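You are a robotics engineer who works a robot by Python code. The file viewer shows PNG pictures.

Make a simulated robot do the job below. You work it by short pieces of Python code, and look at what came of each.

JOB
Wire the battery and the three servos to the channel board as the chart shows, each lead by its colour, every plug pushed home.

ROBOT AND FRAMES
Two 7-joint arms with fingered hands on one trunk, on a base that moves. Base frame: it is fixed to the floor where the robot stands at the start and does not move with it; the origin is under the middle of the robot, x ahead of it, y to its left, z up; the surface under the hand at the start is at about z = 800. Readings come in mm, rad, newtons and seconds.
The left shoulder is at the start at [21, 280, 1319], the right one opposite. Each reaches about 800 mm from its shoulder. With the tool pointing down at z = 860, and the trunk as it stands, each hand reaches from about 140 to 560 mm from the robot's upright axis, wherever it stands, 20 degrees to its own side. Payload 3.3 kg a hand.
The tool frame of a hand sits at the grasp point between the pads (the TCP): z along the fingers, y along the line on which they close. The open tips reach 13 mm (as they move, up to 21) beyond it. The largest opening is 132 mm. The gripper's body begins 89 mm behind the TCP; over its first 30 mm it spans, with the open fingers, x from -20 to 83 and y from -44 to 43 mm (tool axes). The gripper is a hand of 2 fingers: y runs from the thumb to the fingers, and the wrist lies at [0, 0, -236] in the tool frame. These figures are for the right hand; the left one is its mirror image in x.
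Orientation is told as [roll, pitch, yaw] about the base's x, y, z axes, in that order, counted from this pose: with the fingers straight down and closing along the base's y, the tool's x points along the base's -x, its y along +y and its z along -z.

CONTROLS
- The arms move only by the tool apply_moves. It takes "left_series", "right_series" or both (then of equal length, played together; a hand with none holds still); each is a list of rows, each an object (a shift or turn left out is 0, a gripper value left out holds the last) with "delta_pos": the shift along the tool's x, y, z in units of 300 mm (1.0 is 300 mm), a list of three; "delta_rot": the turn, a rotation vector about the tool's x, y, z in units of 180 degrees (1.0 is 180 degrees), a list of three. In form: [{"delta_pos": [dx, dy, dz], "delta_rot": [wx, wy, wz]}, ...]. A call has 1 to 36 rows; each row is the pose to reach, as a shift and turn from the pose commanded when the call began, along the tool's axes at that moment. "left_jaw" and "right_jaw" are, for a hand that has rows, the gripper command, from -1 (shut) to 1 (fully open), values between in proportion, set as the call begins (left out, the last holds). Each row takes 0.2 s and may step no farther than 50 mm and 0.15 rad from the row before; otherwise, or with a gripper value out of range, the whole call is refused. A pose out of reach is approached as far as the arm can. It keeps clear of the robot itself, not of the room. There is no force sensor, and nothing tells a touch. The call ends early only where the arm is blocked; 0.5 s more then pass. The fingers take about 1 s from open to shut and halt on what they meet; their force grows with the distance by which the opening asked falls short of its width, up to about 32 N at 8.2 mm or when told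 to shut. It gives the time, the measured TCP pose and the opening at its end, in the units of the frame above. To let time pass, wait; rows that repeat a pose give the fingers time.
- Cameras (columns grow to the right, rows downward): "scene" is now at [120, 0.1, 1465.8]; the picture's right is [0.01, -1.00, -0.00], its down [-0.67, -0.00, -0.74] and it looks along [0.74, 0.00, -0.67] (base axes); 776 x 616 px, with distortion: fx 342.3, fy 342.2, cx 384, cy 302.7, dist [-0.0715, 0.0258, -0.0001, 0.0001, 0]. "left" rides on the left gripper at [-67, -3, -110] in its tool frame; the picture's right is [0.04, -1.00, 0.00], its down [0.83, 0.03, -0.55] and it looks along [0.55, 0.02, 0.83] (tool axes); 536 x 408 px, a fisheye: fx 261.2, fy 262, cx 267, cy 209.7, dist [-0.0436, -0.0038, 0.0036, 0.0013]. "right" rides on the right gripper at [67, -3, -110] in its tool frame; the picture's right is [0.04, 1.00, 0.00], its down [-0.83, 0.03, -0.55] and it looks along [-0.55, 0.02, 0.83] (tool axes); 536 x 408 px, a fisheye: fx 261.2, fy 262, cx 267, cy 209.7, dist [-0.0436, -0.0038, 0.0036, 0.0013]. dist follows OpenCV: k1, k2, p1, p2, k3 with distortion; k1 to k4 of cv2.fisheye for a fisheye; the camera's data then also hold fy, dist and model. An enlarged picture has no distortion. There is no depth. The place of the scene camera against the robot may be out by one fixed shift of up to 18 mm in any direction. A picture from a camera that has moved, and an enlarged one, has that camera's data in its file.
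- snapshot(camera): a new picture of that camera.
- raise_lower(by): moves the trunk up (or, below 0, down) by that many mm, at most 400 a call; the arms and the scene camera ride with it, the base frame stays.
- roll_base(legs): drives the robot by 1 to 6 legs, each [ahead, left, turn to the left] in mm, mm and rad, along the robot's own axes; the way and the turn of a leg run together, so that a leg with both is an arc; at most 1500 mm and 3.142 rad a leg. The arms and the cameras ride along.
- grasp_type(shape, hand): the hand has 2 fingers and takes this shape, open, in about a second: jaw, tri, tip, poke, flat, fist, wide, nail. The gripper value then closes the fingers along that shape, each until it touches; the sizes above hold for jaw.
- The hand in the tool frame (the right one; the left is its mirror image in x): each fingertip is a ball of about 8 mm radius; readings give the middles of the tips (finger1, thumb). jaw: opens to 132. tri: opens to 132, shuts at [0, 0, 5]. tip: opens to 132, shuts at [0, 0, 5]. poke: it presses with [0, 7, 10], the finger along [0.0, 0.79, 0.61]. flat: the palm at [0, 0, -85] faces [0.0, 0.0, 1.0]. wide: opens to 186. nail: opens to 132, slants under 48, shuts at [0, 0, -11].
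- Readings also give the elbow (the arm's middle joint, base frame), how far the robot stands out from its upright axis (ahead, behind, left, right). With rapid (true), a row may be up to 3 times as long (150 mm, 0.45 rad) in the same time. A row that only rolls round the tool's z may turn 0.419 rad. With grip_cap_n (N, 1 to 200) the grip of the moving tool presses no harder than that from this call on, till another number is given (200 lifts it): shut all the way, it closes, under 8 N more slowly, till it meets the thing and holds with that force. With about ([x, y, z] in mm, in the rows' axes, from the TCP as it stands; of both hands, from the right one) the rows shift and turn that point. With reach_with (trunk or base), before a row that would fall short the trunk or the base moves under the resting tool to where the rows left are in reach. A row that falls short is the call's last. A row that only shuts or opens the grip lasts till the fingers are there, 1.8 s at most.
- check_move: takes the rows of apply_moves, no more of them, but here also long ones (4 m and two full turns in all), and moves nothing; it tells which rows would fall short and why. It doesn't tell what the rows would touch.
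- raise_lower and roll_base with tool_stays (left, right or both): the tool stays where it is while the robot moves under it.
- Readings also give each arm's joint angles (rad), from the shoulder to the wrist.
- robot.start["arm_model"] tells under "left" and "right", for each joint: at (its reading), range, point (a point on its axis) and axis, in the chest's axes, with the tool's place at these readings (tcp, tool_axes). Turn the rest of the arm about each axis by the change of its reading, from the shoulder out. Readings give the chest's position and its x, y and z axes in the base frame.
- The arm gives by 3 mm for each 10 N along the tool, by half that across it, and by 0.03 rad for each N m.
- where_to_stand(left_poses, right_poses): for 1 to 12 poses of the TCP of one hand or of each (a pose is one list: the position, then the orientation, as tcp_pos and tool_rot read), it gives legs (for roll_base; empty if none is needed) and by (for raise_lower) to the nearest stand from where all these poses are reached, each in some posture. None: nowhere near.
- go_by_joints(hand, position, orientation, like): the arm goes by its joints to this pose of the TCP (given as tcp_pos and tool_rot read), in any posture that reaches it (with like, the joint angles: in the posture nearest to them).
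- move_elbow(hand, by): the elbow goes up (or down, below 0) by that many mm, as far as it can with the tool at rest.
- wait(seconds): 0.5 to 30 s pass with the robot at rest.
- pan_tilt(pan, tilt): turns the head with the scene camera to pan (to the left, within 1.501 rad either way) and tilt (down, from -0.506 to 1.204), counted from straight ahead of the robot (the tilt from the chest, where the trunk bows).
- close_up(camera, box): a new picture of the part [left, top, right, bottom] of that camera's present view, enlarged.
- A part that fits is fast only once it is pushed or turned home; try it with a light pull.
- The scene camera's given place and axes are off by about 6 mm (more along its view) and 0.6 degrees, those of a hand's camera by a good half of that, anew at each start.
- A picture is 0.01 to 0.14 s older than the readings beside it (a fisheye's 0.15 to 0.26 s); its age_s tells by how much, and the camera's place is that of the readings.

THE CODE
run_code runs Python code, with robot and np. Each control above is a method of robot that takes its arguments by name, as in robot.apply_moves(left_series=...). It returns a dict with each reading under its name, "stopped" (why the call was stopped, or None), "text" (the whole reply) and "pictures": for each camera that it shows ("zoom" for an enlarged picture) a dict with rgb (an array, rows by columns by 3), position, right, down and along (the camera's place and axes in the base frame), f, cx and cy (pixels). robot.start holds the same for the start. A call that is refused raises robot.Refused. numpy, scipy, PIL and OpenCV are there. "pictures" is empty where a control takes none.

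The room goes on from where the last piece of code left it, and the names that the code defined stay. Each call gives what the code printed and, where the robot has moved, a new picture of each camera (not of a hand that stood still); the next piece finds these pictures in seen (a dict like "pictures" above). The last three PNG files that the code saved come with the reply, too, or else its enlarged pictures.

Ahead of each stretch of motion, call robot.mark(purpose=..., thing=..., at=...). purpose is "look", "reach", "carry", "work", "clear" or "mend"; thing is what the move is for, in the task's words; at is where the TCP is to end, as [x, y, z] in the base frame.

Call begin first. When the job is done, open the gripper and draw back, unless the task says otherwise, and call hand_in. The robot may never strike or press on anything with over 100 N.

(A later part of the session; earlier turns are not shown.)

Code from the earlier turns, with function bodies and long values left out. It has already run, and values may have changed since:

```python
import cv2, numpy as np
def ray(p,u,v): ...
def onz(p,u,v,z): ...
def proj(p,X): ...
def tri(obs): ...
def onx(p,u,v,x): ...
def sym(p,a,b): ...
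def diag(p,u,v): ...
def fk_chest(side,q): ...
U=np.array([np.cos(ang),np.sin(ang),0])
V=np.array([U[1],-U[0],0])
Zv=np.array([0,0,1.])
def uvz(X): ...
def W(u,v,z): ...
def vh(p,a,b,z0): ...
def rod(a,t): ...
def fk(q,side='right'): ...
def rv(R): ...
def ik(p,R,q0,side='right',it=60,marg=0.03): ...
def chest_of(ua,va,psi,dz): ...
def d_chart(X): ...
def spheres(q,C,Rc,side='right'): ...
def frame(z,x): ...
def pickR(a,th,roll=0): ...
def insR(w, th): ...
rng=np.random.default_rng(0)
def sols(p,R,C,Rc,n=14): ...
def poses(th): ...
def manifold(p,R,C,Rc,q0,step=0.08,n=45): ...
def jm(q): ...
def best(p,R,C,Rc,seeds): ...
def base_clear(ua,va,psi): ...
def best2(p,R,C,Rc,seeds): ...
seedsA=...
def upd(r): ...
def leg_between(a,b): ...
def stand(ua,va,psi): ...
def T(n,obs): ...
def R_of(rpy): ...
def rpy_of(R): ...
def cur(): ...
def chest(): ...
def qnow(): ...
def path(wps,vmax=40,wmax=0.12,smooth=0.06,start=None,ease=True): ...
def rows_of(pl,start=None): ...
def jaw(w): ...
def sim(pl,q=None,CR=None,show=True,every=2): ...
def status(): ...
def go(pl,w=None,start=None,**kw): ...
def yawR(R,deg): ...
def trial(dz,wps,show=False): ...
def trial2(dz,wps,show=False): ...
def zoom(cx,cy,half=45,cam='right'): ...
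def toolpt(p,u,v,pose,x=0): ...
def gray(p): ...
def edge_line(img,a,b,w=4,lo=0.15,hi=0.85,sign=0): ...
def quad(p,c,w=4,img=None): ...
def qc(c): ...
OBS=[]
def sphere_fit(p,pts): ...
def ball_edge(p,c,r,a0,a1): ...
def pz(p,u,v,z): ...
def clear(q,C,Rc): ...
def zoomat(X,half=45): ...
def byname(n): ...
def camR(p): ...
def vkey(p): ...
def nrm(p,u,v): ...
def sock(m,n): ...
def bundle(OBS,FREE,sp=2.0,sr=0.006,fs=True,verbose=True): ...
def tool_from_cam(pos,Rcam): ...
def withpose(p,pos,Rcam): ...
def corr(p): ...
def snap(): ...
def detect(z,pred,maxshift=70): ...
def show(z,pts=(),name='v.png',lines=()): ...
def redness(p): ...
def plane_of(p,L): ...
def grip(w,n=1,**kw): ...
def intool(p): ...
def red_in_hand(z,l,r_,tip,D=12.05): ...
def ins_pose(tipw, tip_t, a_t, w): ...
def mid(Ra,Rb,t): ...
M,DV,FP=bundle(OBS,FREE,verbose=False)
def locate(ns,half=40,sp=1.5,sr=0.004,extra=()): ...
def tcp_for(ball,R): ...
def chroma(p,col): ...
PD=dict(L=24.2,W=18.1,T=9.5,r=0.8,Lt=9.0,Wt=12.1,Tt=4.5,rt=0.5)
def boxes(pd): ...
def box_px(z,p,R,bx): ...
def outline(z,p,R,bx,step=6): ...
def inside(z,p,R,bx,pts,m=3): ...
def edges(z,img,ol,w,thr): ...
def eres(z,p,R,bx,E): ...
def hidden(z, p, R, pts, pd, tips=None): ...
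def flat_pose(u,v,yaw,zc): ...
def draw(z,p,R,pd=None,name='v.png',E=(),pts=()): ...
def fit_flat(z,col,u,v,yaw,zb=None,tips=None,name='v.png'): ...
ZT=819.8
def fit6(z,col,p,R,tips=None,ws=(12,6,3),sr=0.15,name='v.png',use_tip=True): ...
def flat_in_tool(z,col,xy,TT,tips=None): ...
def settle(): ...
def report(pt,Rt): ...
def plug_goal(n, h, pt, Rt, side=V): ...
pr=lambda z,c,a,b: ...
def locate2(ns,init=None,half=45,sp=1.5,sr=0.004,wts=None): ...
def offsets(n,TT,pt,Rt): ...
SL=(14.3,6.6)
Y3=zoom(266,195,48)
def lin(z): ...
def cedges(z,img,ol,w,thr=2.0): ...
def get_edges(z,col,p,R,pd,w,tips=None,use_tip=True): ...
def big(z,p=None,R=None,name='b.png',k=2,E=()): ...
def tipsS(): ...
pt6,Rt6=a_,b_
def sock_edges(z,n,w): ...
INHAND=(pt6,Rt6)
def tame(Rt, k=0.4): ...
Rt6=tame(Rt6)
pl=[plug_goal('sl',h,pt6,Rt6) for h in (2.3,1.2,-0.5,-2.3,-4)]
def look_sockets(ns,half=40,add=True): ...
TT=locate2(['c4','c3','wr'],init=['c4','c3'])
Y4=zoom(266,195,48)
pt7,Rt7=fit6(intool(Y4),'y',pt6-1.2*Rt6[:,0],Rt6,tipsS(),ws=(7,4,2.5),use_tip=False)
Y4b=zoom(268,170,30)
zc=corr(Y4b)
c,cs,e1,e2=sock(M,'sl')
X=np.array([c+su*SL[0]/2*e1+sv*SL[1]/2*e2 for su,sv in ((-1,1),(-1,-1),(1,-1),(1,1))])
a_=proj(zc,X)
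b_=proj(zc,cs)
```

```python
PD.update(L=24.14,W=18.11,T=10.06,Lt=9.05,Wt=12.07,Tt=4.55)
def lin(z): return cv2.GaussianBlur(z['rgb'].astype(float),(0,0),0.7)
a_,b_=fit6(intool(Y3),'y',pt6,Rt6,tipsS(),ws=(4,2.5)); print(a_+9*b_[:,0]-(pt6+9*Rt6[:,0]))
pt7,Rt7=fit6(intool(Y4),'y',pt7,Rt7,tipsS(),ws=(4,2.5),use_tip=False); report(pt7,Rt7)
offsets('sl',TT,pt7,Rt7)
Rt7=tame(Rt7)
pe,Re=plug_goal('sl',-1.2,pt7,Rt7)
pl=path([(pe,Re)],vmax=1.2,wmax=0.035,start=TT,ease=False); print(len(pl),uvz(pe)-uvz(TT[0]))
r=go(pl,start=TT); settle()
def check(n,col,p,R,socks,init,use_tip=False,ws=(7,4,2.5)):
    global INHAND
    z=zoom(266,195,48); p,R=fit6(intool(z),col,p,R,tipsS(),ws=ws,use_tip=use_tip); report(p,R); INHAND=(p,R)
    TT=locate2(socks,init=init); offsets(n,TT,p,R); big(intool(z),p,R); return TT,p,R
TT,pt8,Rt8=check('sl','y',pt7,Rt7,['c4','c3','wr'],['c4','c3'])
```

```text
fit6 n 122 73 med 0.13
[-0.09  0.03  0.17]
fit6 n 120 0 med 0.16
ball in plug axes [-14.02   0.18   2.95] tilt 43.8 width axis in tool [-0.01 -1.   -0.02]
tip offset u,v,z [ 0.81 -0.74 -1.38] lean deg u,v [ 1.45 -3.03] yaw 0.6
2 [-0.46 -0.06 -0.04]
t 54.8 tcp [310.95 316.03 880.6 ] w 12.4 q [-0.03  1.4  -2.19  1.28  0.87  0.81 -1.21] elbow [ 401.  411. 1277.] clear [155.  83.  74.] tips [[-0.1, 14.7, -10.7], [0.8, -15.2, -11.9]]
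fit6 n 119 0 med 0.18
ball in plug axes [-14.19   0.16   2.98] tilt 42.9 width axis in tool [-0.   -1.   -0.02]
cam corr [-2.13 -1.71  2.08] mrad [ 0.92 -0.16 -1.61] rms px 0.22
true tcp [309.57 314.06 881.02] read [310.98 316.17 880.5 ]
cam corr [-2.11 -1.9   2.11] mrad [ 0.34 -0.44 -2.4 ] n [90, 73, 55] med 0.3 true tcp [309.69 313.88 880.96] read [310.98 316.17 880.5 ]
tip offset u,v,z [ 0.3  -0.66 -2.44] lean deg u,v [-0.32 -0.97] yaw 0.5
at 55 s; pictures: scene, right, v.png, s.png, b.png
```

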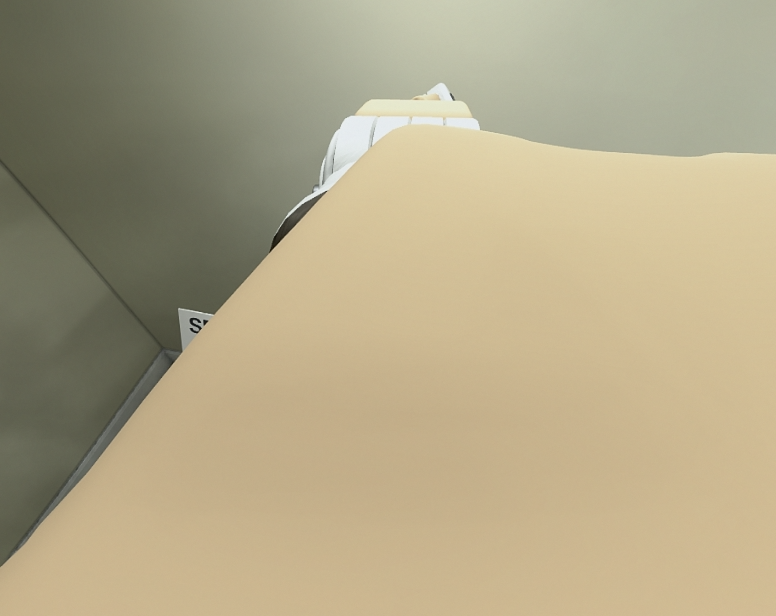

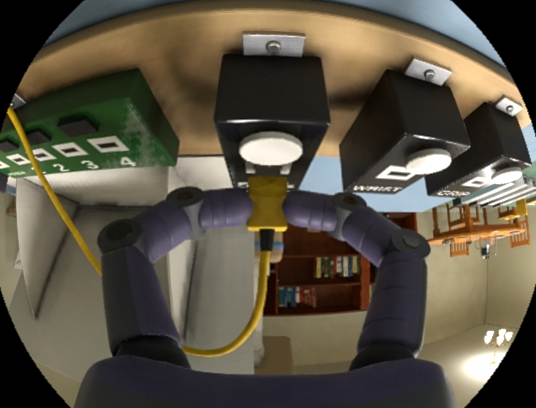

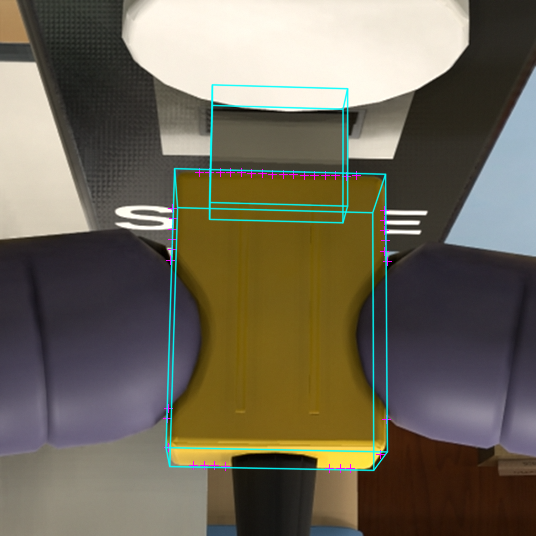

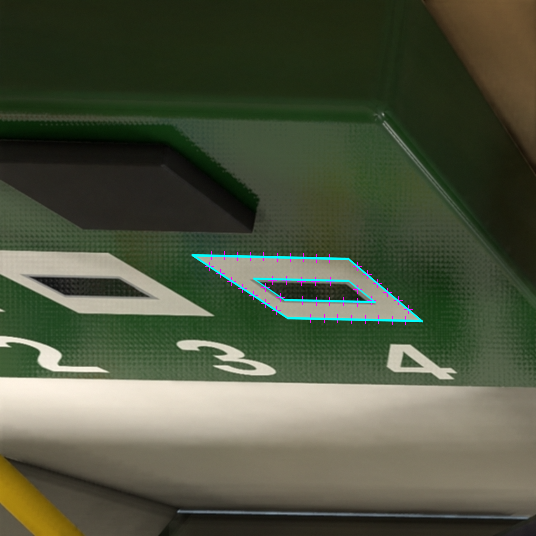

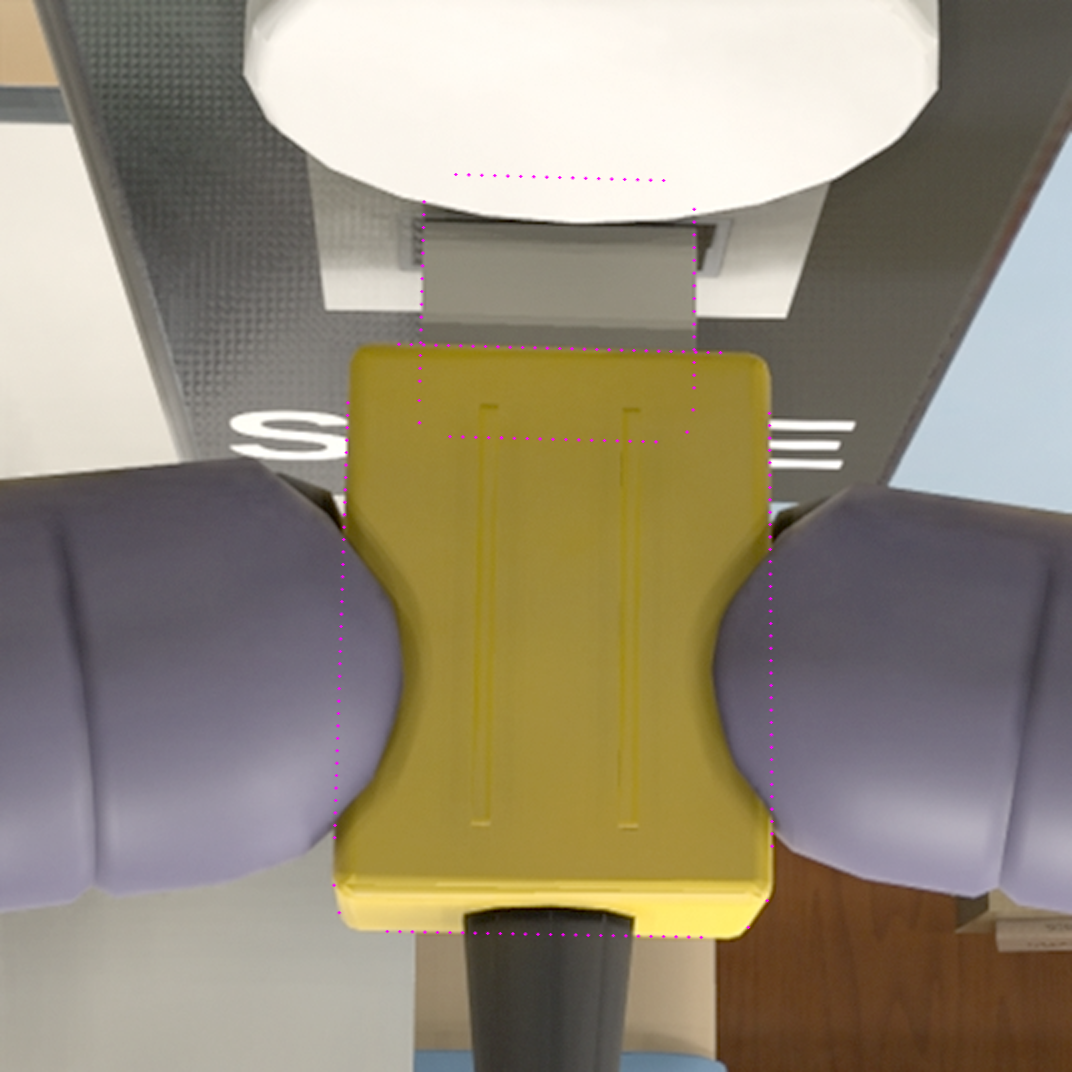

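```python
pl=[(TT[0]-k*Zv,TT[1]) for k in (1.5,3.5,5.5,7.5,9.0)]
r=go(pl,start=TT); settle()
def check(n,col,p,R,socks,init,use_tip=False,ws=(7,4,2.5),pre=True):
    global INHAND
    z=zoom(266,195,48)
    if pre: p,R=fit6(intool(z),col,p,R,tipsS(),ws=(18,9),use_tip=False,sr=0.03)
    p,R=fit6(intool(z),col,p,R,tipsS(),ws=ws,use_tip=use_tip); report(p,R); INHAND=(p,R)
    TT=locate2(socks,init=init); offsets(n,TT,p,R)
    import os
    for f in ('s.png','v.png'):
        if os.path.exists(f): os.remove(f)
    big(intool(z),p,R); return TT,p,R
TT,pt9,Rt9=check('sl','y',pt8,Rt8,['c4','c3','wr'],['c4','c3'])
```

```text
t 56.4 tcp [310.46 317.15 874.1 ] w 12.8 q [-0.05  1.38 -2.17  1.24  0.89  0.81 -1.19] elbow [ 397.  410. 1271.] clear [151.  82.  67.] tips [[-0.1, 14.7, -10.7], [0.8, -15.2, -11.9]]
fit6 n 72 0 med 0.27
fit6 n 73 0 med 0.13
ball in plug axes [-13.64   0.23   2.64] tilt 40.5 width axis in tool [-0.   -1.   -0.02]
cam corr [-2.93 -2.45  2.98] mrad [ 2.86  0.69 -1.41] rms px 0.17
true tcp [309.51 314.16 873.87] read [310.52 317.06 873.9 ]
cam corr [-3.03 -2.53  3.02] mrad [ 2.31  0.48 -2.28] n [93, 75, 55] med 0.29 true tcp [309.51 314.09 873.84] read [310.52 317.06 873.9 ]
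tip offset u,v,z [ 0.05 -1.01 -8.86] lean deg u,v [-0.36 -3.24] yaw 0.4
at 57 s; pictures: scene, right, b.png
```

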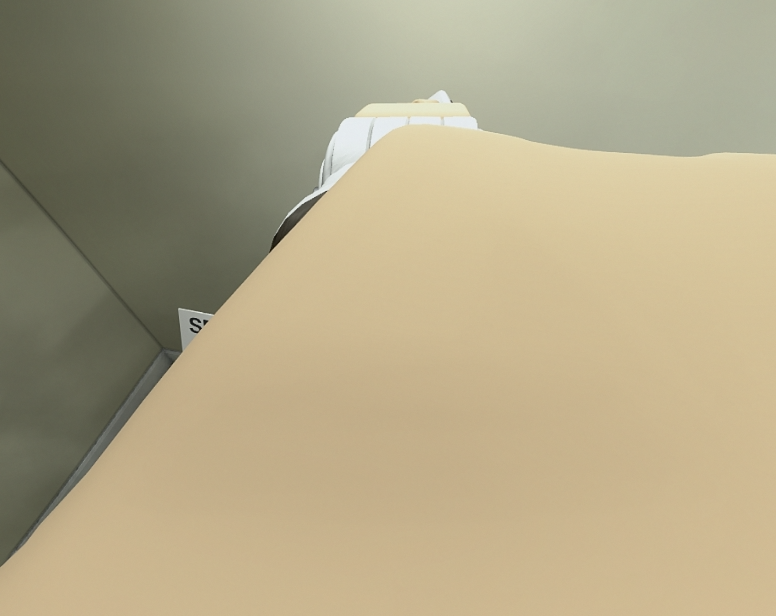

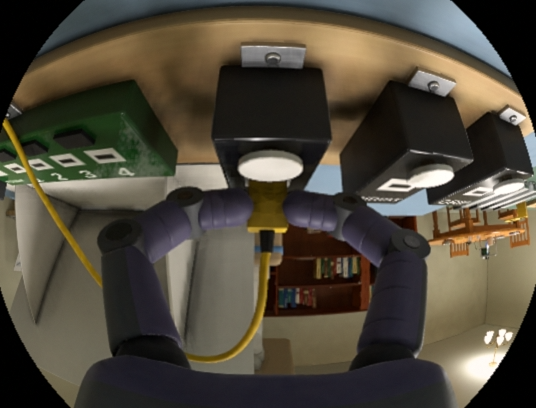

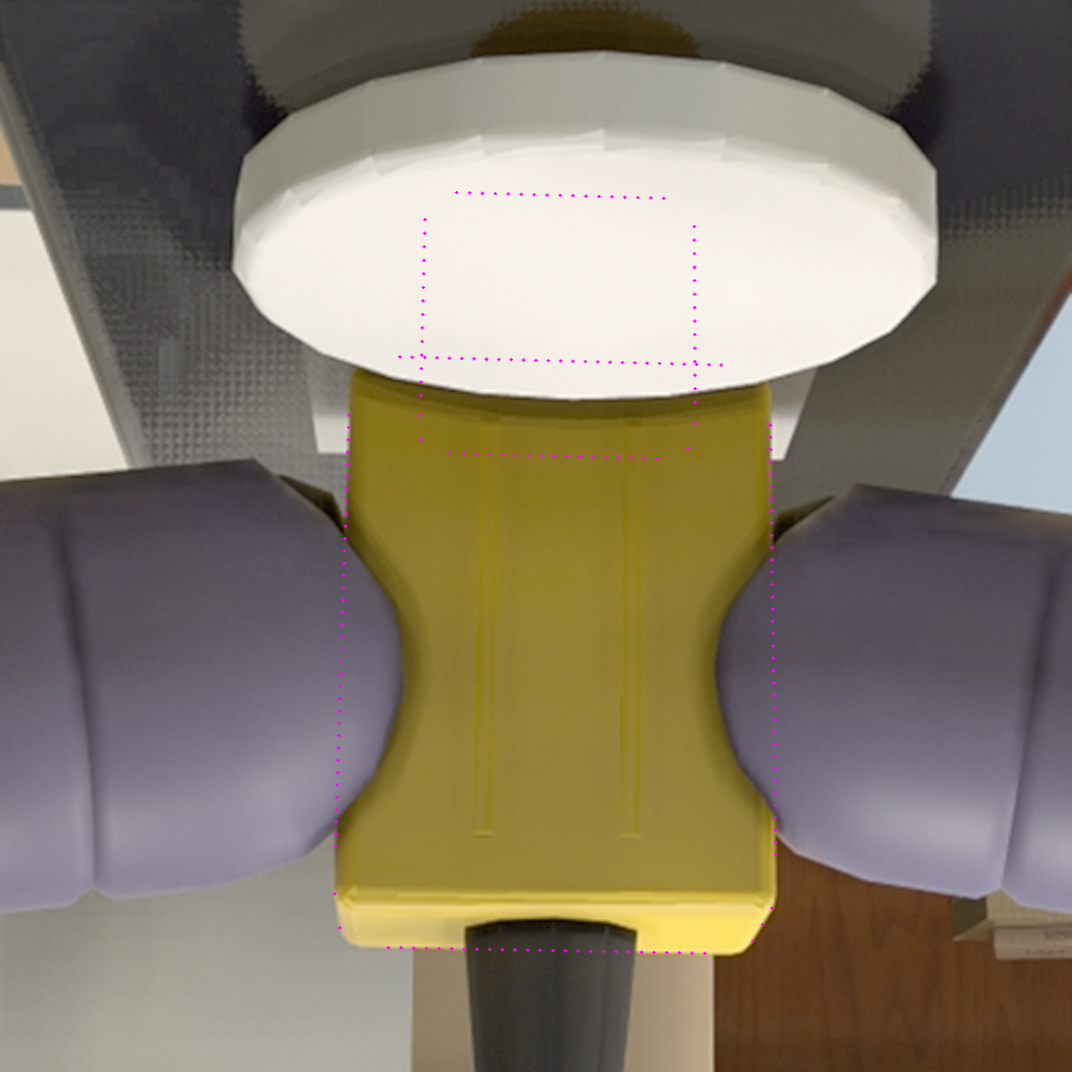

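```python
pl=[(TT[0]+k*Zv,TT[1]) for k in (-1.2,-2.2,-2.2,0.5,2.8,4.0)]
r=go(pl,start=TT); settle()
TT,pt10,Rt10=check('sl','y',pt9,Rt9,['c4','c3','wr'],['c4','c3'])
```

```text
t 58.5 tcp [311.79 316.94 874.5 ] w 11.9 q [-0.04  1.38 -2.17  1.25  0.87  0.8  -1.2 ] elbow [ 400.  410. 1275.] clear [152.  83.  68.] tips [[-0.1, 14.7, -10.7], [0.8, -15.2, -11.9]]
fit6 n 112 0 med 0.79
fit6 n 97 0 med 0.51
ball in plug axes [-13.11   0.49   3.09] tilt 43.3 width axis in tool [ 0.03 -1.   -0.05]
cam corr [-2.81 -2.69  2.1 ] mrad [1.7  0.09 0.28] rms px 0.17
true tcp [309.8  314.25 874.78] read [311.85 316.85 874.5 ]
cam corr [-2.8  -2.85  2.21] mrad [ 0.53  0.17 -0.51] n [93, 74, 54] med 0.31 true tcp [309.89 314.12 874.79] read [311.85 316.85 874.5 ]
tip offset u,v,z [ 0.26 -0.32 -7.55] lean deg u,v [-0.43 -0.38] yaw 2.7
at 59 s; pictures: scene, b.png
```

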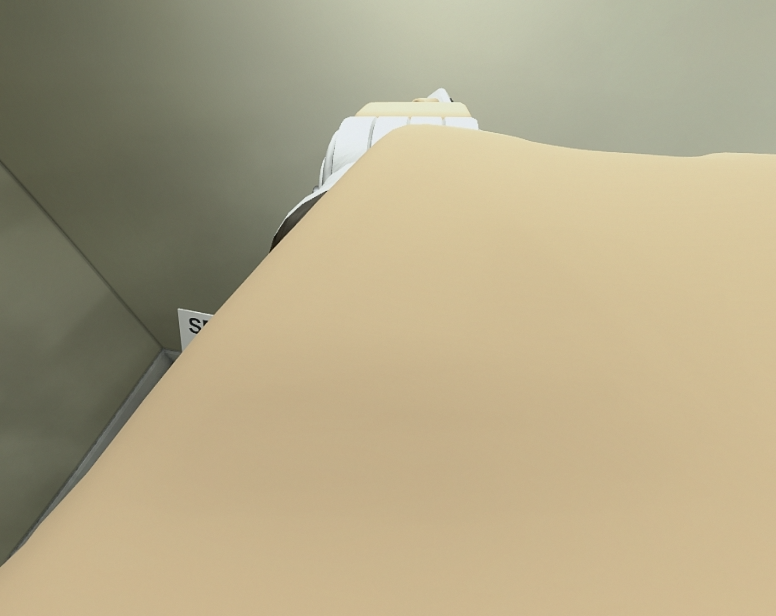

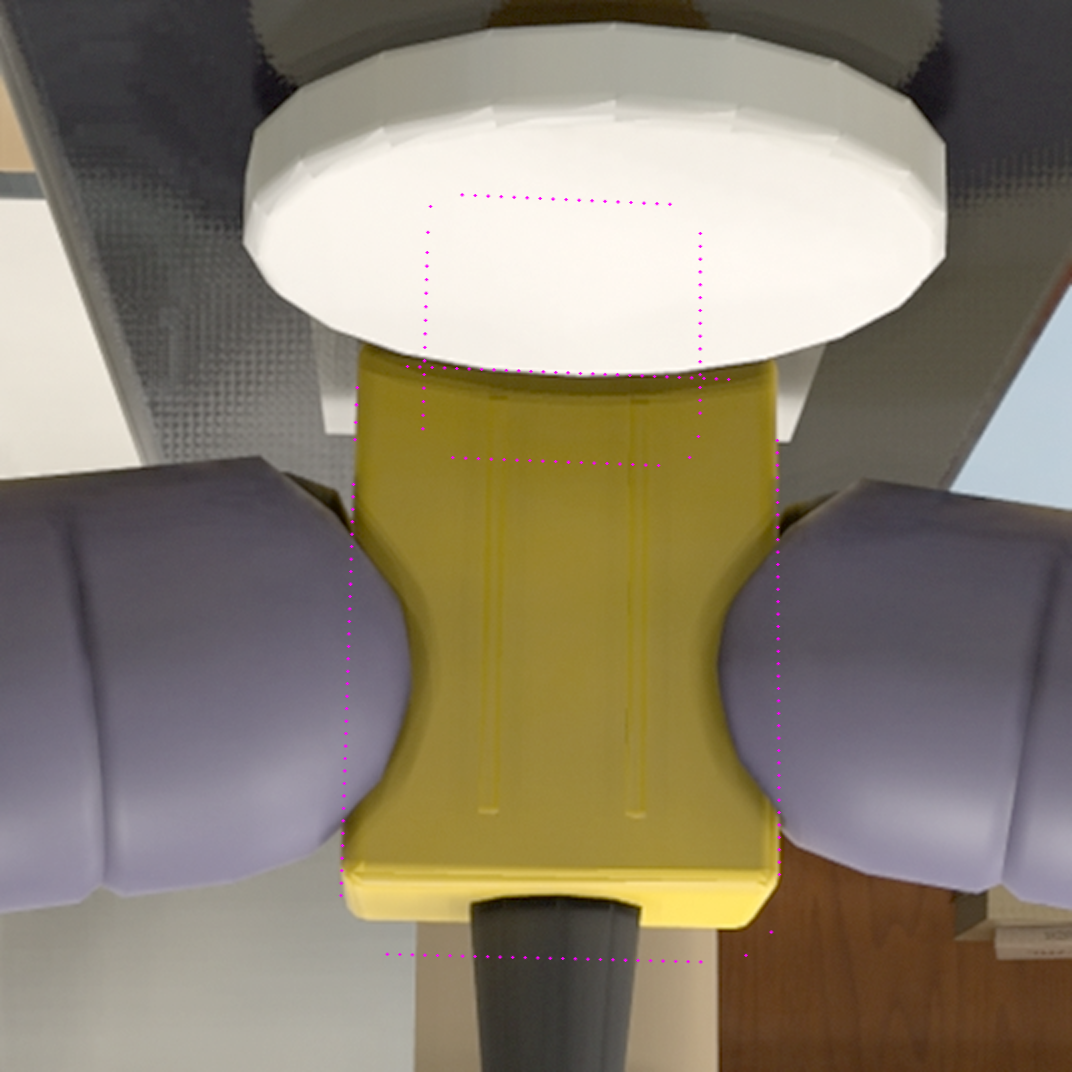

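```python
p,R=cur(); C,Rc=chest()
for th in (42,48):
 for ddz in (0,30,60):
  Rg=pickR(U,th); pg=tcp_for(W(546,443,828),Rg); ph=tcp_for(W(540,443,865),Rg)
  st=(p-R[:,2]*45+15*Zv,R)
  wp=[(W(420,400,960),mid(R,Rg,0.45)),(ph+30*Zv,mid(R,Rg,0.92)),(ph,Rg),(pg,Rg)]
  pl=path(wp,start=st); qs=sim(pl,CR=(C+ddz*Zv,Rc),show=False)
  err=[np.linalg.norm(Rc@fk(q)[0]+C+ddz*Zv-x[0])+100*np.linalg.norm(rv((Rc@fk(q)[1]).T@x[1])) for q,x in zip(qs,pl)]
  print(th,ddz,len(pl),np.round(err,0)[-12:],qs[-1],round(min(clear(q,C+ddz*Zv,Rc)[0] for q in qs)), best2(pg,Rg,C+ddz*Zv,Rc,seedsA), best2(ph,Rg,C+ddz*Zv,Rc,seedsA)[0])
```

```text
42 0 21 [0. 0. 0. 0. 0. 0. 0. 0. 0. 0. 0. 0.] [-0.01  1.12 -2.08  0.96  1.26 -0.2  -2.82] 114 (np.float64(0.19068763900932417), array([ 0.02,  1.12, -2.15,  0.95,  1.28, -0.23, -2.8 ])) 0.10139718335665249
42 30 21 [0. 0. 0. 0. 0. 0. 0. 0. 0. 0. 0. 0.] [-0.05  0.96 -2.15  0.65  1.24 -0.26 -2.62] 111 (np.float64(0.27021669928506786), array([-0.12,  0.98, -1.95,  0.69,  1.2 , -0.14, -2.71])) 0.16848115928854113
42 60 21 [0. 0. 0. 0. 0. 0. 0. 0. 0. 0. 0. 3.] [-0.14  0.74 -2.54  0.06  1.05 -0.55 -2.05] 89 (np.float64(0.1988095351892123), array([-0.26,  0.71, -1.31,  0.24,  1.02,  0.37, -2.8 ])) 0.2393493259795012
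48 0 21 [0. 0. 0. 0. 0. 0. 0. 0. 0. 0. 0. 0.] [ 0.1   1.24 -2.08  1.16  1.1  -0.14 -2.9 ] 134 (np.float64(0.16804226653270993), array([ 0.27,  1.19, -2.4 ,  1.12,  1.19, -0.25, -2.81])) 0.06625935879789058
48 30 21 [0. 0. 0. 0. 0. 0. 0. 0. 0. 0. 0. 0.] [ 0.08  1.1  -2.14  0.93  1.11 -0.18 -2.77] 136 (np.float64(0.28755969543461024), array([ 0.13,  1.08, -2.27,  0.91,  1.14, -0.24, -2.71])) 0.15118005805388668
48 60 21 [0. 0. 0. 0. 0. 0. 0. 0. 0. 0. 0. 0.] [ 0.06  0.92 -2.36  0.58  1.12 -0.31 -2.47] 123 (np.float64(0.3840961259956772), array([-0.01,  0.94, -2.13,  0.61,  1.08, -0.18, -2.59])) 0.26515588020086733
at 59 s; pictures: none, as the robot has not moved
```

```python
def release_rows(p,R,dz=-1.0,back=45,up=15):
    p1=p+dz*Zv
    return [(p1,R),(p1,R),(p1-R[:,2]*3,R),(p1-R[:,2]*14+3*Zv,R),(p1-R[:,2]*back+up*Zv,R)]
p,R=cur(); Rg=pickR(U,42); ph=tcp_for(W(538,440,872),Rg)
rel=release_rows(p,R)
pl=path([(W(400,400,965),mid(R,Rg,0.4)),(ph+25*Zv-15*U,mid(R,Rg,0.92)),(ph,Rg)],start=rel[-1])
qs=sim(rel+pl,every=4); ck=robot.check_move(right_series=rows_of(rel+pl))['text']; print(ck)
if ck.startswith('every'):
    robot.mark(purpose='clear',thing='yellow lead plug in SLIDE',at=[float(x) for x in rel[-1][0]])
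    r=go(rel,w=32,grip_cap_n=20)
    robot.mark(purpose='reach',thing='yellow lead, left plug',at=[float(x) for x in tcp_for(W(546,443,828),Rg)])
    SLp=zoom(266,150,70)
```

```text
0 True [312. 317. 874.] [-0.02  1.38 -2.17  1.25  0.85  0.81 -1.19] [152.  83.  65.] elb [ 398.  412. 1272.]
4 True [313. 348. 921.] [-0.05  1.5  -2.18  1.26  0.94  0.91 -1.14] [166.  54. 113.] elb [ 398.  419. 1307.]
8 True [349. 370. 939.] [ 0.09  1.8  -2.    1.62  0.39  0.74 -1.77] [182.  70. 157.] elb [ 401.  420. 1388.]
12 True [398. 398. 959.] [ 0.05  1.96 -1.91  1.84  0.44  0.45 -2.15] [182.  95. 209.] elb [ 402.  410. 1435.]
16 True [453. 416. 934.] [ 0.11  1.87 -1.98  1.87  0.65  0.15 -2.53] [182. 119. 184.] elb [ 399.  417. 1408.]
20 True [509. 433. 902.] [ 0.14  1.61 -2.11  1.67  1.03 -0.05 -2.86] [173. 121. 141.] elb [ 404.  422. 1334.]
24 True [546. 440. 865.] [ 0.07  1.29 -2.17  1.25  1.33 -0.2  -2.97] [140. 109.  92.] elb [ 406.  403. 1244.]
every row is in reach
right fingertips at the last pose, as now bent (base frame): [[1496.0, 20.0, 874.0], [1480.0, 44.0, 875.0]]
t 61.5 tcp [312.75 347.6  922.  ] w 31.9 q [-0.09  1.5  -2.15  1.26  0.96  0.9  -1.15] elbow [ 400.  419. 1307.] clear [166.  55. 115.] tips [[-0.1, 25.0, -10.8], [-0.3, -25.2, -12.0]]
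at 61 s; pictures: scene, right, 226_zoom.png
```

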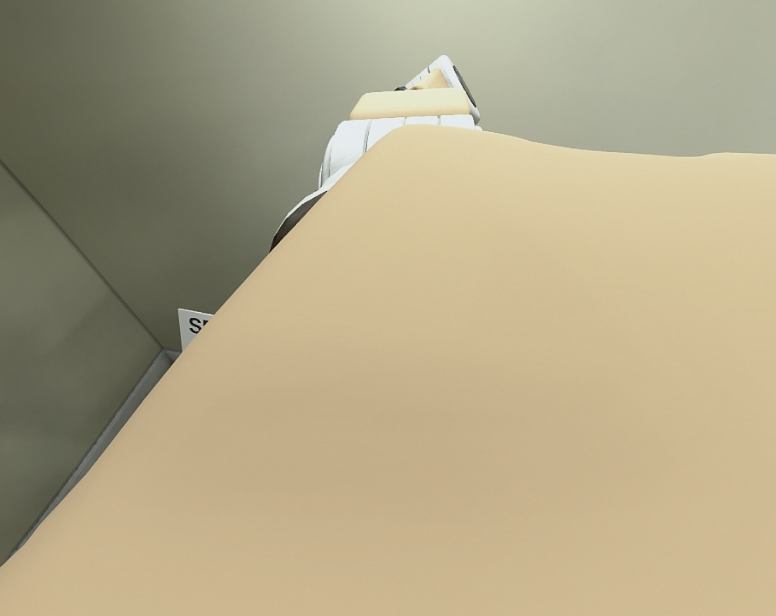

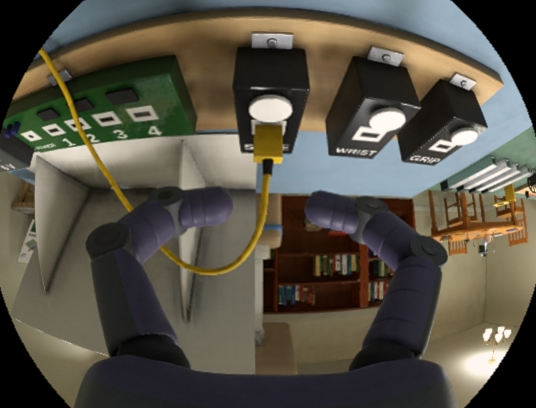

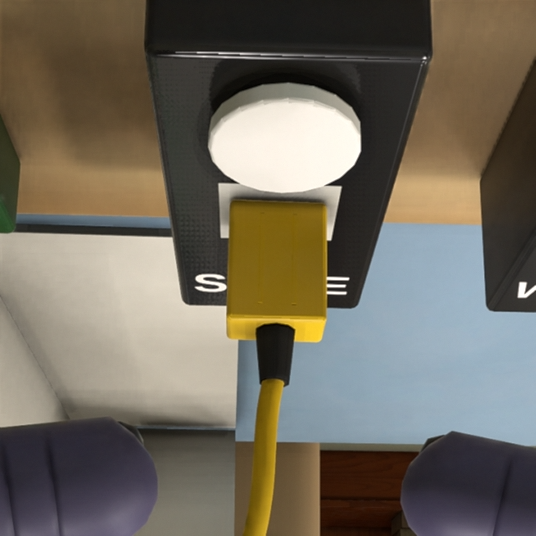

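```python
p,R=cur()
pl=path([(W(400,405,965),mid(R,Rg,0.4)),(ph+25*Zv-15*U,mid(R,Rg,0.92)),(ph,Rg)])
r=go(pl,w=27); settle(); status()
```

```text
t 66.0 tcp [546.1  439.76 864.4 ] w 26.9 q [-0.06  1.3  -2.    1.26  1.31 -0.15 -3.  ] elbow [ 399.  401. 1246.] clear [142. 111.  95.] tips [[1.0, 22.2, -11.9], [-0.3, -22.3, -10.9]]
t 66.5 tcp [545.88 439.74 864.3 ] w 26.9 q [-0.06  1.3  -2.    1.26  1.31 -0.15 -3.  ] elbow [ 399.  401. 1246.] clear [142. 111.  95.] tips [[1.0, 22.2, -11.9], [-0.3, -22.3, -10.9]]
at 66 s; pictures: scene, right
```

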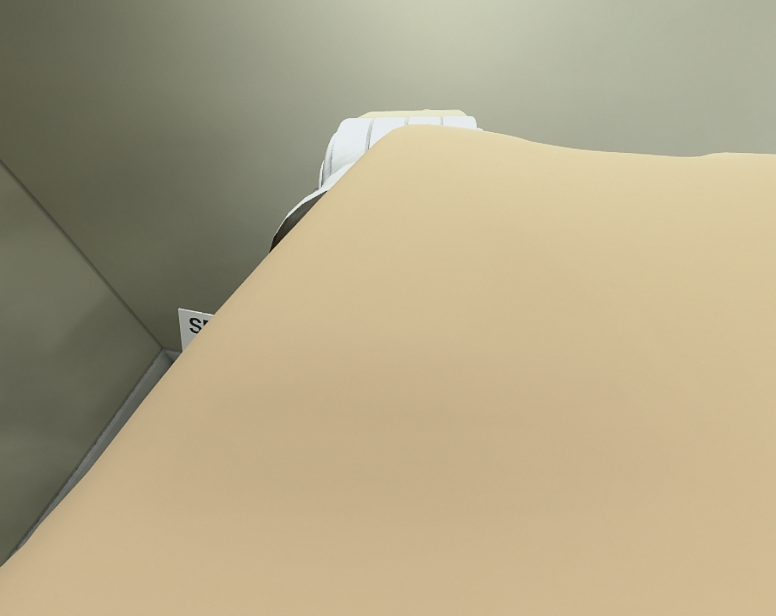

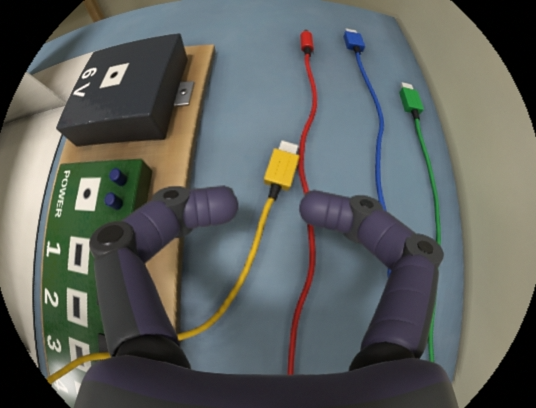

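```python
INHAND=None
TT=locate2(['pw','bat'],init=['pw','bat'])
Q_y=zoom(283,170,50); xyA=fit_flat(corr(Q_y),'y',*pz(corr(Q_y),283,190,ZT+10)[:2],0.27)
C,Rc=chest()
def pickLow(a,th):  # wrist and camera on the cable's side
    th=np.radians(th); return frame(np.cos(th)*a-np.sin(th)*Zv,-a)
def insUp(az,inc):  # az: wrist direction, degrees from +v toward -u; inc: tool's slope
    w=np.cos(np.radians(az))*V-np.sin(np.radians(az))*U; i=np.radians(inc); return frame(-np.cos(i)*w-np.sin(i)*Zv,Zv)
def best3(p,R,C,Rc,lo=-0.3,hi=3,n=10):
    pc=Rc.T@(p-C); Rr=Rc.T@R; bq=None;bs=-1;f=0
    for k in range(n):
        s=np.array([rng.uniform(-.9,1),rng.uniform(0.9,1.7),rng.uniform(-2,0.3),rng.uniform(.5,1.6),rng.uniform(-1,1),rng.uniform(0,1.6),rng.uniform(lo,hi)])
        q,ok=ik(pc,Rr,s,it=40)
        if not ok or not(lo<q[6]<hi) or q[2]>1.2: continue
        for q in manifold(p,R,C,Rc,q,0.12,25):
            sc=min(jm(q),clear(q,C,Rc)[0]/150)
            if sc>bs: bs,bq=sc,q
        f+=1
        if f==2: break
    return round(float(bs),2),bq
for ddz in (0,-50,-100):
    Cz=C+ddz*Zv; print('ddz',ddz)
    R_=pickLow(-U,63); print(' pickB',best3(tcp_for(W(378,462,828),R_),R_,Cz,Rc))
    R_=pickLow(U,63); print(' pickA',best3(tcp_for(W(695,472,828),R_),R_,Cz,Rc,-1,1))
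    for n,zb in (('pw',872),('bat',886)):
        for inc in (5,27):
            print(' ',n,inc,[ (az,best3(tcp_for(sock(M,n)[0]*[1,1,0]+zb*Zv,insUp(az,inc)),insUp(az,inc),Cz,Rc)[0]) for az in (-30,0,25,40,55,70)])
```

```text
cam corr [-3.12 -0.7  -1.29] mrad [1.02 3.28 2.56] rms px 0.09
true tcp [545.13 438.2  864.69] read [545.88 439.74 864.3 ]
cam corr [-3.3  -0.67 -1.63] mrad [2.6  3.02 2.22] n [54, 37] med 0.13 true tcp [545.08 438.1  864.4 ] read [545.88 439.74 864.3 ]
flat plug [587.91 451.13] yaw 15.6 bottom 818.63 n 131 41 med 0.21
ddz 0
 pickB (0.22, array([-0.46,  1.18, -0.22,  1.13, -1.23, -0.23,  2.78]))
 pickA (0.96, array([ 0.5 ,  1.29, -1.57,  1.08, -0.03,  0.17,  0.06]))
  pw 5 [(-30, -1.0), (0, -1.0), (25, -1.0), (40, -1.0), (55, 0.31), (70, 0.27)]
  pw 27 [(-30, -1.0), (0, 0.24), (25, 0.69), (40, 0.57), (55, 0.41), (70, 0.35)]
  bat 5 [(-30, -1.0), (0, -1.0), (25, -1.0), (40, -1.0), (55, 0.4), (70, 0.29)]
  bat 27 [(-30, -1.0), (0, -1.0), (25, 0.69), (40, 0.77), (55, 0.55), (70, 0.41)]
ddz -50
 pickB (0.12, array([-0.83,  1.25,  0.19,  1.36, -1.34, -0.23,  2.88]))
 pickA (0.77, array([ 0.73,  1.46, -1.73,  1.3 , -0.1 ,  0.12,  0.07]))
  pw 5 [(-30, -1.0), (0, -1.0), (25, -1.0), (40, 0.35), (55, 0.32), (70, 0.24)]
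  pw 27 [(-30, 0.22), (0, 0.51), (25, 0.6), (40, 0.35), (55, 0.27), (70, 0.29)]
  bat 5 [(-30, -1.0), (0, -1.0), (25, -1.0), (40, 0.36), (55, 0.33), (70, 0.31)]
  bat 27 [(-30, -1.0), (0, 0.33), (25, 0.65), (40, 0.53), (55, 0.37), (70, 0.3)]
ddz -100
 pickB (0.03, array([ 1.89,  1.87, -2.48,  1.54, -1.43, -0.17,  2.97]))
 pickA (0.5, array([-0.56,  1.66, -0.42,  1.47, -0.12,  0.11,  0.14]))
  pw 5 [(-30, -1.0), (0, -1.0), (25, 0.23), (40, 0.23), (55, 0.19), (70, 0.18)]
  pw 27 [(-30, -1.0), (0, 0.44), (25, 0.33), (40, 0.2), (55, 0.19), (70, 0.12)]
  bat 5 [(-30, -1.0), (0, -1.0), (25, 0.21), (40, 0.22), (55, 0.22), (70, 0.23)]
  bat 27 [(-30, -1.0), (0, 0.4), (25, 0.44), (40, 0.28), (55, 0.2), (70, 0.23)]
at 66 s; pictures: s.png, v.png
```

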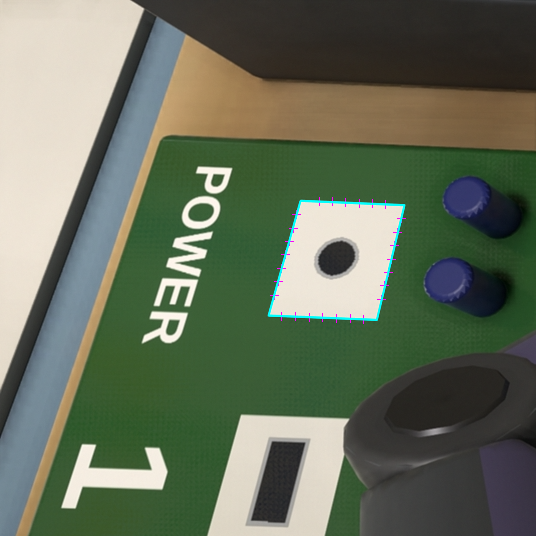

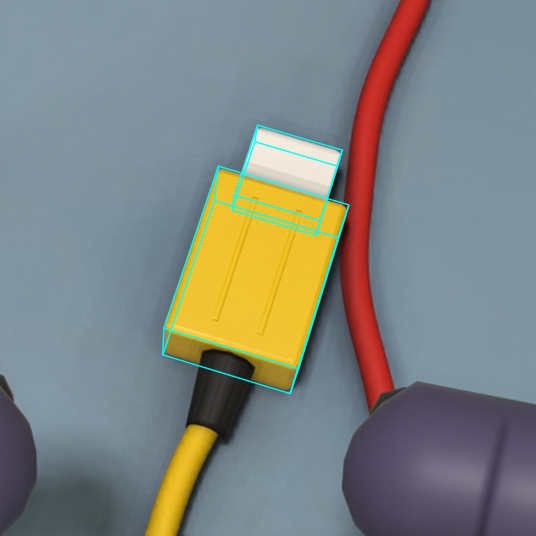

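```python
p,R=cur(); Rv=frame(-Zv,U)
rollz=lambda R,a:R@rod([0,0,1],a)
a0=0.55; a1=2*np.pi-0.4
s1=path([(W(505,452,935),rollz(Rv,a0))],vmax=30,wmax=0.135,ease=False)
n=14; s2=[(W(505,452,935)+(W(415,462,915)-W(505,452,935))*t,rollz(Rv,a0+(a1-a0)*t)) for t in np.arange(1,n+1)/n]
Rg=pickLow(-U,63); s3=path([(tcp_for(W(385,462,866),Rg),Rg)],start=s2[-1],vmax=25,wmax=0.13,ease=True)
pl=s1+s2+s3; print(len(s1),len(s3),(a1-a0)/n); qs=sim(pl,every=3)
print(robot.check_move(right_series=rows_of(pl))['text'])
```

```text
8 7 0.3809418076556847
0 True [541. 441. 873.] [ 0.39  1.4  -2.44  1.46  1.2  -0.2  -2.97] [155. 115. 108.] elb [ 421.  413. 1279.]
1 False [536. 443. 882.] [ 0.66  1.55 -2.54  1.61  0.94 -0.13 -2.97] [169. 120. 122.] elb [ 411.  421. 1318.]
3 True [525. 446. 900.] [ 0.48  1.79 -1.99  1.84  0.36 -0.12 -2.9 ] [182. 127. 153.] elb [ 387.  422. 1379.]
6 True [510. 450. 926.] [ 0.51  1.89 -1.59  1.87 -0.39 -0.01 -2.59] [182. 118. 189.] elb [ 383.  418. 1406.]
9 True [492. 453. 932.] [ 0.59  1.89 -1.57  1.82 -0.59  0.05 -1.78] [182.  79. 196.] elb [ 380.  419. 1402.]
12 True [473. 456. 928.] [ 0.72  1.91 -1.72  1.83 -0.57  0.04 -0.69] [182.  99. 192.] elb [ 365.  418. 1400.]
15 True [454. 458. 924.] [ 0.86  1.94 -1.87  1.83 -0.58  0.02  0.39] [182. 107. 188.] elb [ 348.  416. 1396.]
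18 True [434. 460. 919.] [ 1.03  1.99 -2.01  1.82 -0.61  0.01  1.45] [182. 104. 183.] elb [ 326.  413. 1388.]
21 True [415. 462. 915.] [ 1.23  2.07 -2.13  1.8  -0.69 -0.01  2.5 ] [181. 100. 179.] elb [ 298.  407. 1375.]
24 True [401. 462. 891.] [ 1.25  1.88 -2.21  1.71 -0.81 -0.07  2.78] [177. 103. 145.] elb [ 347.  420. 1355.]
26 False [387. 462. 868.] [ 1.53  1.71 -2.54  1.55 -0.93 -0.01  2.97] [171. 100. 112.] elb [ 390.  423. 1327.]
27 False [382. 462. 860.] [ 1.53  1.7  -2.54  1.5  -0.97  0.03  2.97] [171.  92. 113.] elb [ 392.  423. 1327.]
28 False [380. 462. 856.] [ 1.53  1.7  -2.54  1.48 -0.98  0.05  2.97] [171.  89. 114.] elb [ 393.  423. 1327.]
right hand would fall short: row 15, 16, 17, 18, 19, 20, 21, 22, 23, 24, 25, 26, 27, 28, 29 (row 15: joint 5, 7 at its end (1 is at the shoulder); short by 4.0 mm and 3.124 rad; another posture of the arm reaches the last pose; with reach_with the robot looks for a place from which the rows are in reach)
right fingertips at the last pose, as now bent (base frame): [[1385.0, -89.0, 867.0], [1361.0, -52.0, 867.0]]
at 66 s; pictures: scene
```

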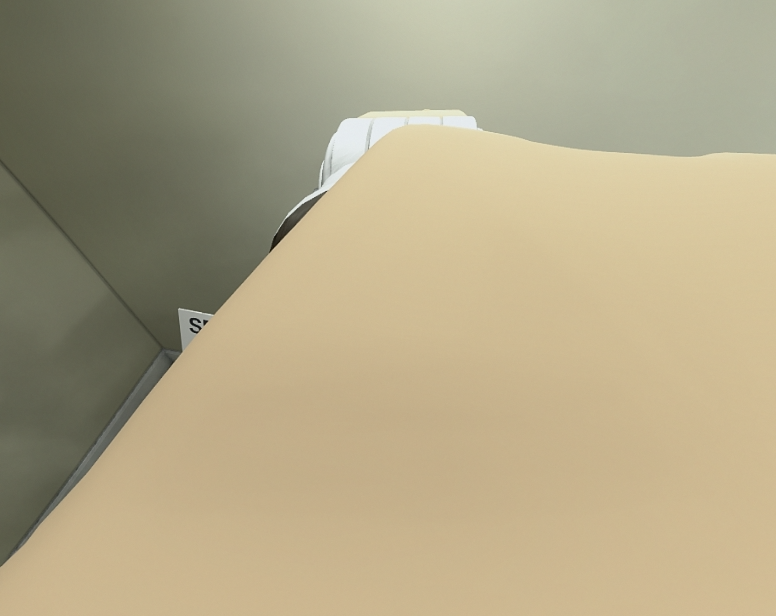

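```python
for ddz in (0,40):
  for th in (70,80,90):
    out=[]
    for yaw in (-12,0,12):
        R_=yawR(pickLow(-U,th),yaw); out.append((best3(tcp_for(W(378,462,828),R_),R_,C+ddz*Zv,Rc,1,3)[0],best3(tcp_for(W(380,462,868),R_),R_,C+ddz*Zv,Rc,1,3)[0]))
    print(ddz,th,out)
def jpath(qa,qb,C,Rc,n=21):
    rows=[]
    for t in np.linspace(0,1,n):
        q=qa*(1-t)+qb*t; pp,RR,_,_=fk(q); rows.append(np.r_[uvz(Rc@pp+C),clear(q,C,Rc)])
    return np.array(rows).round()
R_=pickLow(-U,80); ph=tcp_for(W(380,462,870),R_); s,qh=best3(ph,R_,C,Rc,1,3); print(s,qh)
print(jpath(qnow(),qh,C,Rc,11))
```

```text
0 70 [(0.21, 0.12), (0.28, 0.17), (0.32, 0.15)]
0 80 [(0.25, 0.15), (0.26, 0.03), (0.24, 0.15)]
0 90 [(0.13, 0.2), (0.27, 0.04), (-1.0, 0.14)]
40 70 [(0.35, 0.21), (0.39, 0.29), (0.47, 0.33)]
40 80 [(0.4, 0.25), (0.39, 0.25), (0.39, 0.26)]
40 90 [(0.38, 0.27), (0.37, -1.0), (0.37, 0.26)]
0.12 [-1.03  0.86  0.77  1.48 -1.32 -0.42  2.55]
[[540. 441. 867. 142. 111.  95.]
 [540. 436. 820. 137. 128.  48.]
 [537. 429. 781. 130. 117.  12.]
 [531. 420. 753. 124. 131.  -9.]
 [522. 413. 735. 120. 166. -24.]
 [510. 409. 729. 118. 172. -28.]
 [495. 409. 733. 117. 169. -14.]
 [475. 415. 749. 118. 151.  10.]
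 [450. 427. 776. 121. 128.  40.]
 [418. 444. 813. 126. 102.  74.]
 [378. 462. 859. 132.  77. 114.]]
at 66 s; pictures: none, as the robot has not moved
```

```python
def errs(pl,qs,C,Rc): return np.array([np.linalg.norm(Rc@fk(q)[0]+C-x[0])+100*np.linalg.norm(rv((Rc@fk(q)[1]).T@x[1])) for q,x in zip(qs,pl)])
def plan_unwind(p,R,zz,vv,th):
    a0=0.7; a1=2*np.pi-0.15; A=W(510,vv-10,zz); B=W(395,vv,zz-8)
    s1=path([(A,rollz(Rv,a0))],vmax=30,wmax=0.135,ease=False,start=(p,R))
    n=14; s2=[(A+(B-A)*t,rollz(Rv,a0+(a1-a0)*t)) for t in np.arange(1,n+1)/n]
    Rg=pickLow(-U,th); s3=path([(tcp_for(W(380,462,862),Rg),Rg)],start=s2[-1],vmax=20,wmax=0.12,ease=True)
    s4=path([(tcp_for(W(378,462,828),Rg),Rg)],start=s3[-1],vmax=15)
    return s1,s2,s3,s4
for ddz in (40,60):
  for zz,vv in ((880,485),):
    for th in (72,85):
        Cz=C+ddz*Zv; s1,s2,s3,s4=plan_unwind(p+ddz*Zv,R,zz,vv,th); pl=s1+s2+s3+s4
        qs=sim(pl,CR=(Cz,Rc),show=False); print(ddz,zz,vv,th,'err',errs(pl,qs,Cz,Rc).max().round(1),qs[len(s1)-1],qs[len(s1)+13],qs[-len(s4)-1],qs[-1],np.min([clear(q,Cz,Rc) for q in qs],0).round())
        R2_=insUp(55,8); pe=tcp_for(sock(M,'pw')[0]+40*Zv,R2_)
        s5=path([(W(385,465,870),s4[-1][1]),(W(480,465,960),mid(s4[-1][1],R2_,0.55)),(pe+30*Zv,R2_),(pe-20*Zv,R2_)],start=s4[-1])
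        q5=sim(s5,q=qs[-1],CR=(Cz,Rc),show=False); print('     carry',errs(s5,q5,Cz,Rc).round(),q5[-1])
```

```text
40 880 485 72 err 148.5 [ 0.48  1.57 -1.63  1.44 -0.42  0.12 -2.41] [ 1.23  1.67 -2.54  1.5  -0.03  0.12  2.97] [ 1.36  1.74 -2.54  1.55 -0.65  0.04  2.97] [ 1.33  1.66 -2.54  1.61 -0.67 -0.05  2.97] [192.  54. 134.]
     carry [ 74.  53.  25.   2.   0.   0.   0.   0.   0.   0.   0.   0.   0.   0.   5.  42.  58. 100. 102. 125.] [ 2.47  2.54 -2.54  1.07 -1.09  0.92  1.27]
40 880 485 85 err 148.5 [ 0.48  1.57 -1.63  1.44 -0.42  0.12 -2.41] [ 1.23  1.67 -2.54  1.5  -0.03  0.12  2.97] [ 1.23  1.8  -2.54  1.62 -0.36  0.02  2.97] [ 1.16  1.75 -2.54  1.62 -0.29  0.02  2.97] [192.  54. 136.]
     carry [66. 43. 18.  5.  2.  5. 12. 20. 30. 41. 53. 59. 47. 44. 44. 48. 58. 14. 26.] [-0.34  0.68 -0.35  0.46 -0.02  1.56  2.  ]
60 880 485 72 err 2.5 [ 0.47  1.5  -1.67  1.37 -0.38  0.13 -2.41] [-1.12  1.47 -0.41  1.39 -0.03  0.14  2.97] [-0.57  1.27 -0.44  1.24 -0.83 -0.04  2.89] [-0.39  1.14 -0.52  1.03 -0.86 -0.07  2.74] [177.  54.  60.]
     carry [ 0.  0.  0.  9. 24. 34. 39. 40. 37. 31. 21.  7.  0.  0.  0.  0.  0.  8. 32. 42.] [-0.12  0.6  -0.5   0.08 -0.01  1.74  1.99]
60 880 485 85 err 2.5 [ 0.47  1.5  -1.67  1.37 -0.38  0.13 -2.41] [-1.12  1.47 -0.41  1.39 -0.03  0.14  2.97] [-1.03  1.34 -0.27  1.4  -0.34  0.03  2.97] [-0.77  1.19 -0.38  1.22 -0.45  0.03  2.81] [196.  54.  79.]
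     carry [ 0.  0. 14. 28. 34. 37. 36. 32. 25. 15.  2.  0.  0.  0.  0.  0. 10. 36. 46.] [-0.32  0.68 -0.38  0.46 -0.02  1.54  1.98]
at 66 s; pictures: none, as the robot has not moved
```

```python
def carry_red(start,n,az,inc,zb=40):
    R2_=insUp(az,inc); pe=tcp_for(sock(M,n)[0]+zb*Zv,R2_); p_,R_=start
    return path([(p_+22*Zv,R_),(W(440,470,905),mid(R_,R2_,0.3)),(W(530,430,965),mid(R_,R2_,0.75)),(pe+35*Zv,R2_),(pe,R2_),(pe-20*Zv,R2_)],start=start,smooth=0.04)
for du in (60,95):
 for ddz in (0,30):
    for th in (70,80):
        Cz=C+ddz*Zv+du*U; s1,s2,s3,s4=plan_unwind(p+ddz*Zv+du*U,R,875,485,th); pl=s1+s2+s3+s4
        qs=sim(pl,CR=(Cz,Rc),show=False); print(du,ddz,th,'err',errs(pl,qs,Cz,Rc).max().round(1),qs[len(s1)+13],qs[-len(s4)-1],qs[-1],np.min([clear(q,Cz,Rc) for q in qs],0).round())
        s5=carry_red(s4[-1],'pw',55,8)
        q5=sim(s5,q=qs[-1],CR=(Cz,Rc),show=False); print('     carry',errs(s5,q5,Cz,Rc).round().max(),q5[-1],round(max(q[6] for q in q5),2),np.min([clear(q,Cz,Rc) for q in q5],0).round())
```

```text
60 0 70 err 49.5 [ 0.83  1.79 -2.54  1.58  0.12  0.14  2.91] [ 1.31  1.82 -2.54  1.6  -0.68 -0.02  2.97] [ 1.2   1.77 -2.54  1.59 -0.56  0.02  2.97] [153.  54. 101.]
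     carry 102.0 [ 2.39  2.54 -2.54  0.95 -1.15  1.    1.01] 2.97 [70. 37. 80.]
60 0 80 err 44.1 [ 0.83  1.79 -2.54  1.58  0.12  0.14  2.91] [ 1.12  1.85 -2.54  1.65 -0.34  0.01  2.97] [ 1.09  1.81 -2.54  1.64 -0.31  0.02  2.97] [153.  54. 101.]
     carry 106.0 [-0.4   0.56 -0.22  0.24  0.53  1.82  2.48] 2.97 [19. 56. 32.]
60 30 70 err 78.6 [ 0.76  1.69 -2.54  1.55  0.18  0.09  2.97] [ 1.22  1.78 -2.54  1.59 -0.58  0.02  2.97] [ 1.17  1.72 -2.54  1.6  -0.52  0.01  2.97] [181.  54. 127.]
     carry 81.0 [-0.47  0.66 -0.3   0.46 -0.02  1.65  1.94] 2.97 [41. 63. 50.]
60 30 80 err 73.2 [ 0.76  1.69 -2.54  1.55  0.18  0.09  2.97] [ 1.1   1.81 -2.54  1.64 -0.32  0.02  2.97] [ 1.03  1.76 -2.54  1.63 -0.25  0.02  2.97] [181.  54. 127.]
     carry 85.0 [-0.47  0.66 -0.3   0.46 -0.02  1.65  1.94] 2.97 [40. 72. 50.]
95 0 70 err 53.5 [ 0.59  1.72 -2.54  1.58  0.35  0.11  2.97] [ 1.15  1.83 -2.54  1.63 -0.54 -0.    2.97] [ 1.08  1.78 -2.54  1.61 -0.45  0.02  2.97] [153.  54. 101.]
     carry 109.0 [ 2.32  2.54 -2.54  0.96 -1.15  1.    0.92] 2.97 [76. 37. 88.]
95 0 80 err 53.3 [ 0.59  1.72 -2.54  1.58  0.35  0.11  2.97] [ 0.96  1.84 -2.54  1.67 -0.2   0.03  2.97] [ 0.95  1.8  -2.54  1.66 -0.19  0.02  2.97] [153.  54. 101.]
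     carry 121.0 [-0.44  0.58 -0.25  0.2   0.25  1.87  2.18] 2.97 [20. 71. 32.]
95 30 70 err 25.8 [-1.12  1.43 -0.82  1.37  0.38  0.12  2.97] [-1.12  1.35 -0.26  1.4  -0.53  0.03  2.97] [-0.93  1.23 -0.34  1.28 -0.6  -0.02  2.86] [178.  54.  57.]
     carry 58.0 [-0.54  0.65 -0.29  0.47 -0.03  1.69  1.9 ] 2.97 [46. 12. 55.]
95 30 80 err 28.3 [-1.12  1.43 -0.82  1.37  0.38  0.12  2.97] [-1.12  1.34 -0.46  1.35 -0.18  0.12  2.97] [-1.09  1.29 -0.46  1.35 -0.17  0.06  2.95] [181.  54.  72.]
     carry 48.0 [-0.55  0.65 -0.29  0.48 -0.02  1.69  1.9 ] 2.97 [46. 27. 56.]
at 66 s; pictures: none, as the robot has not moved
```

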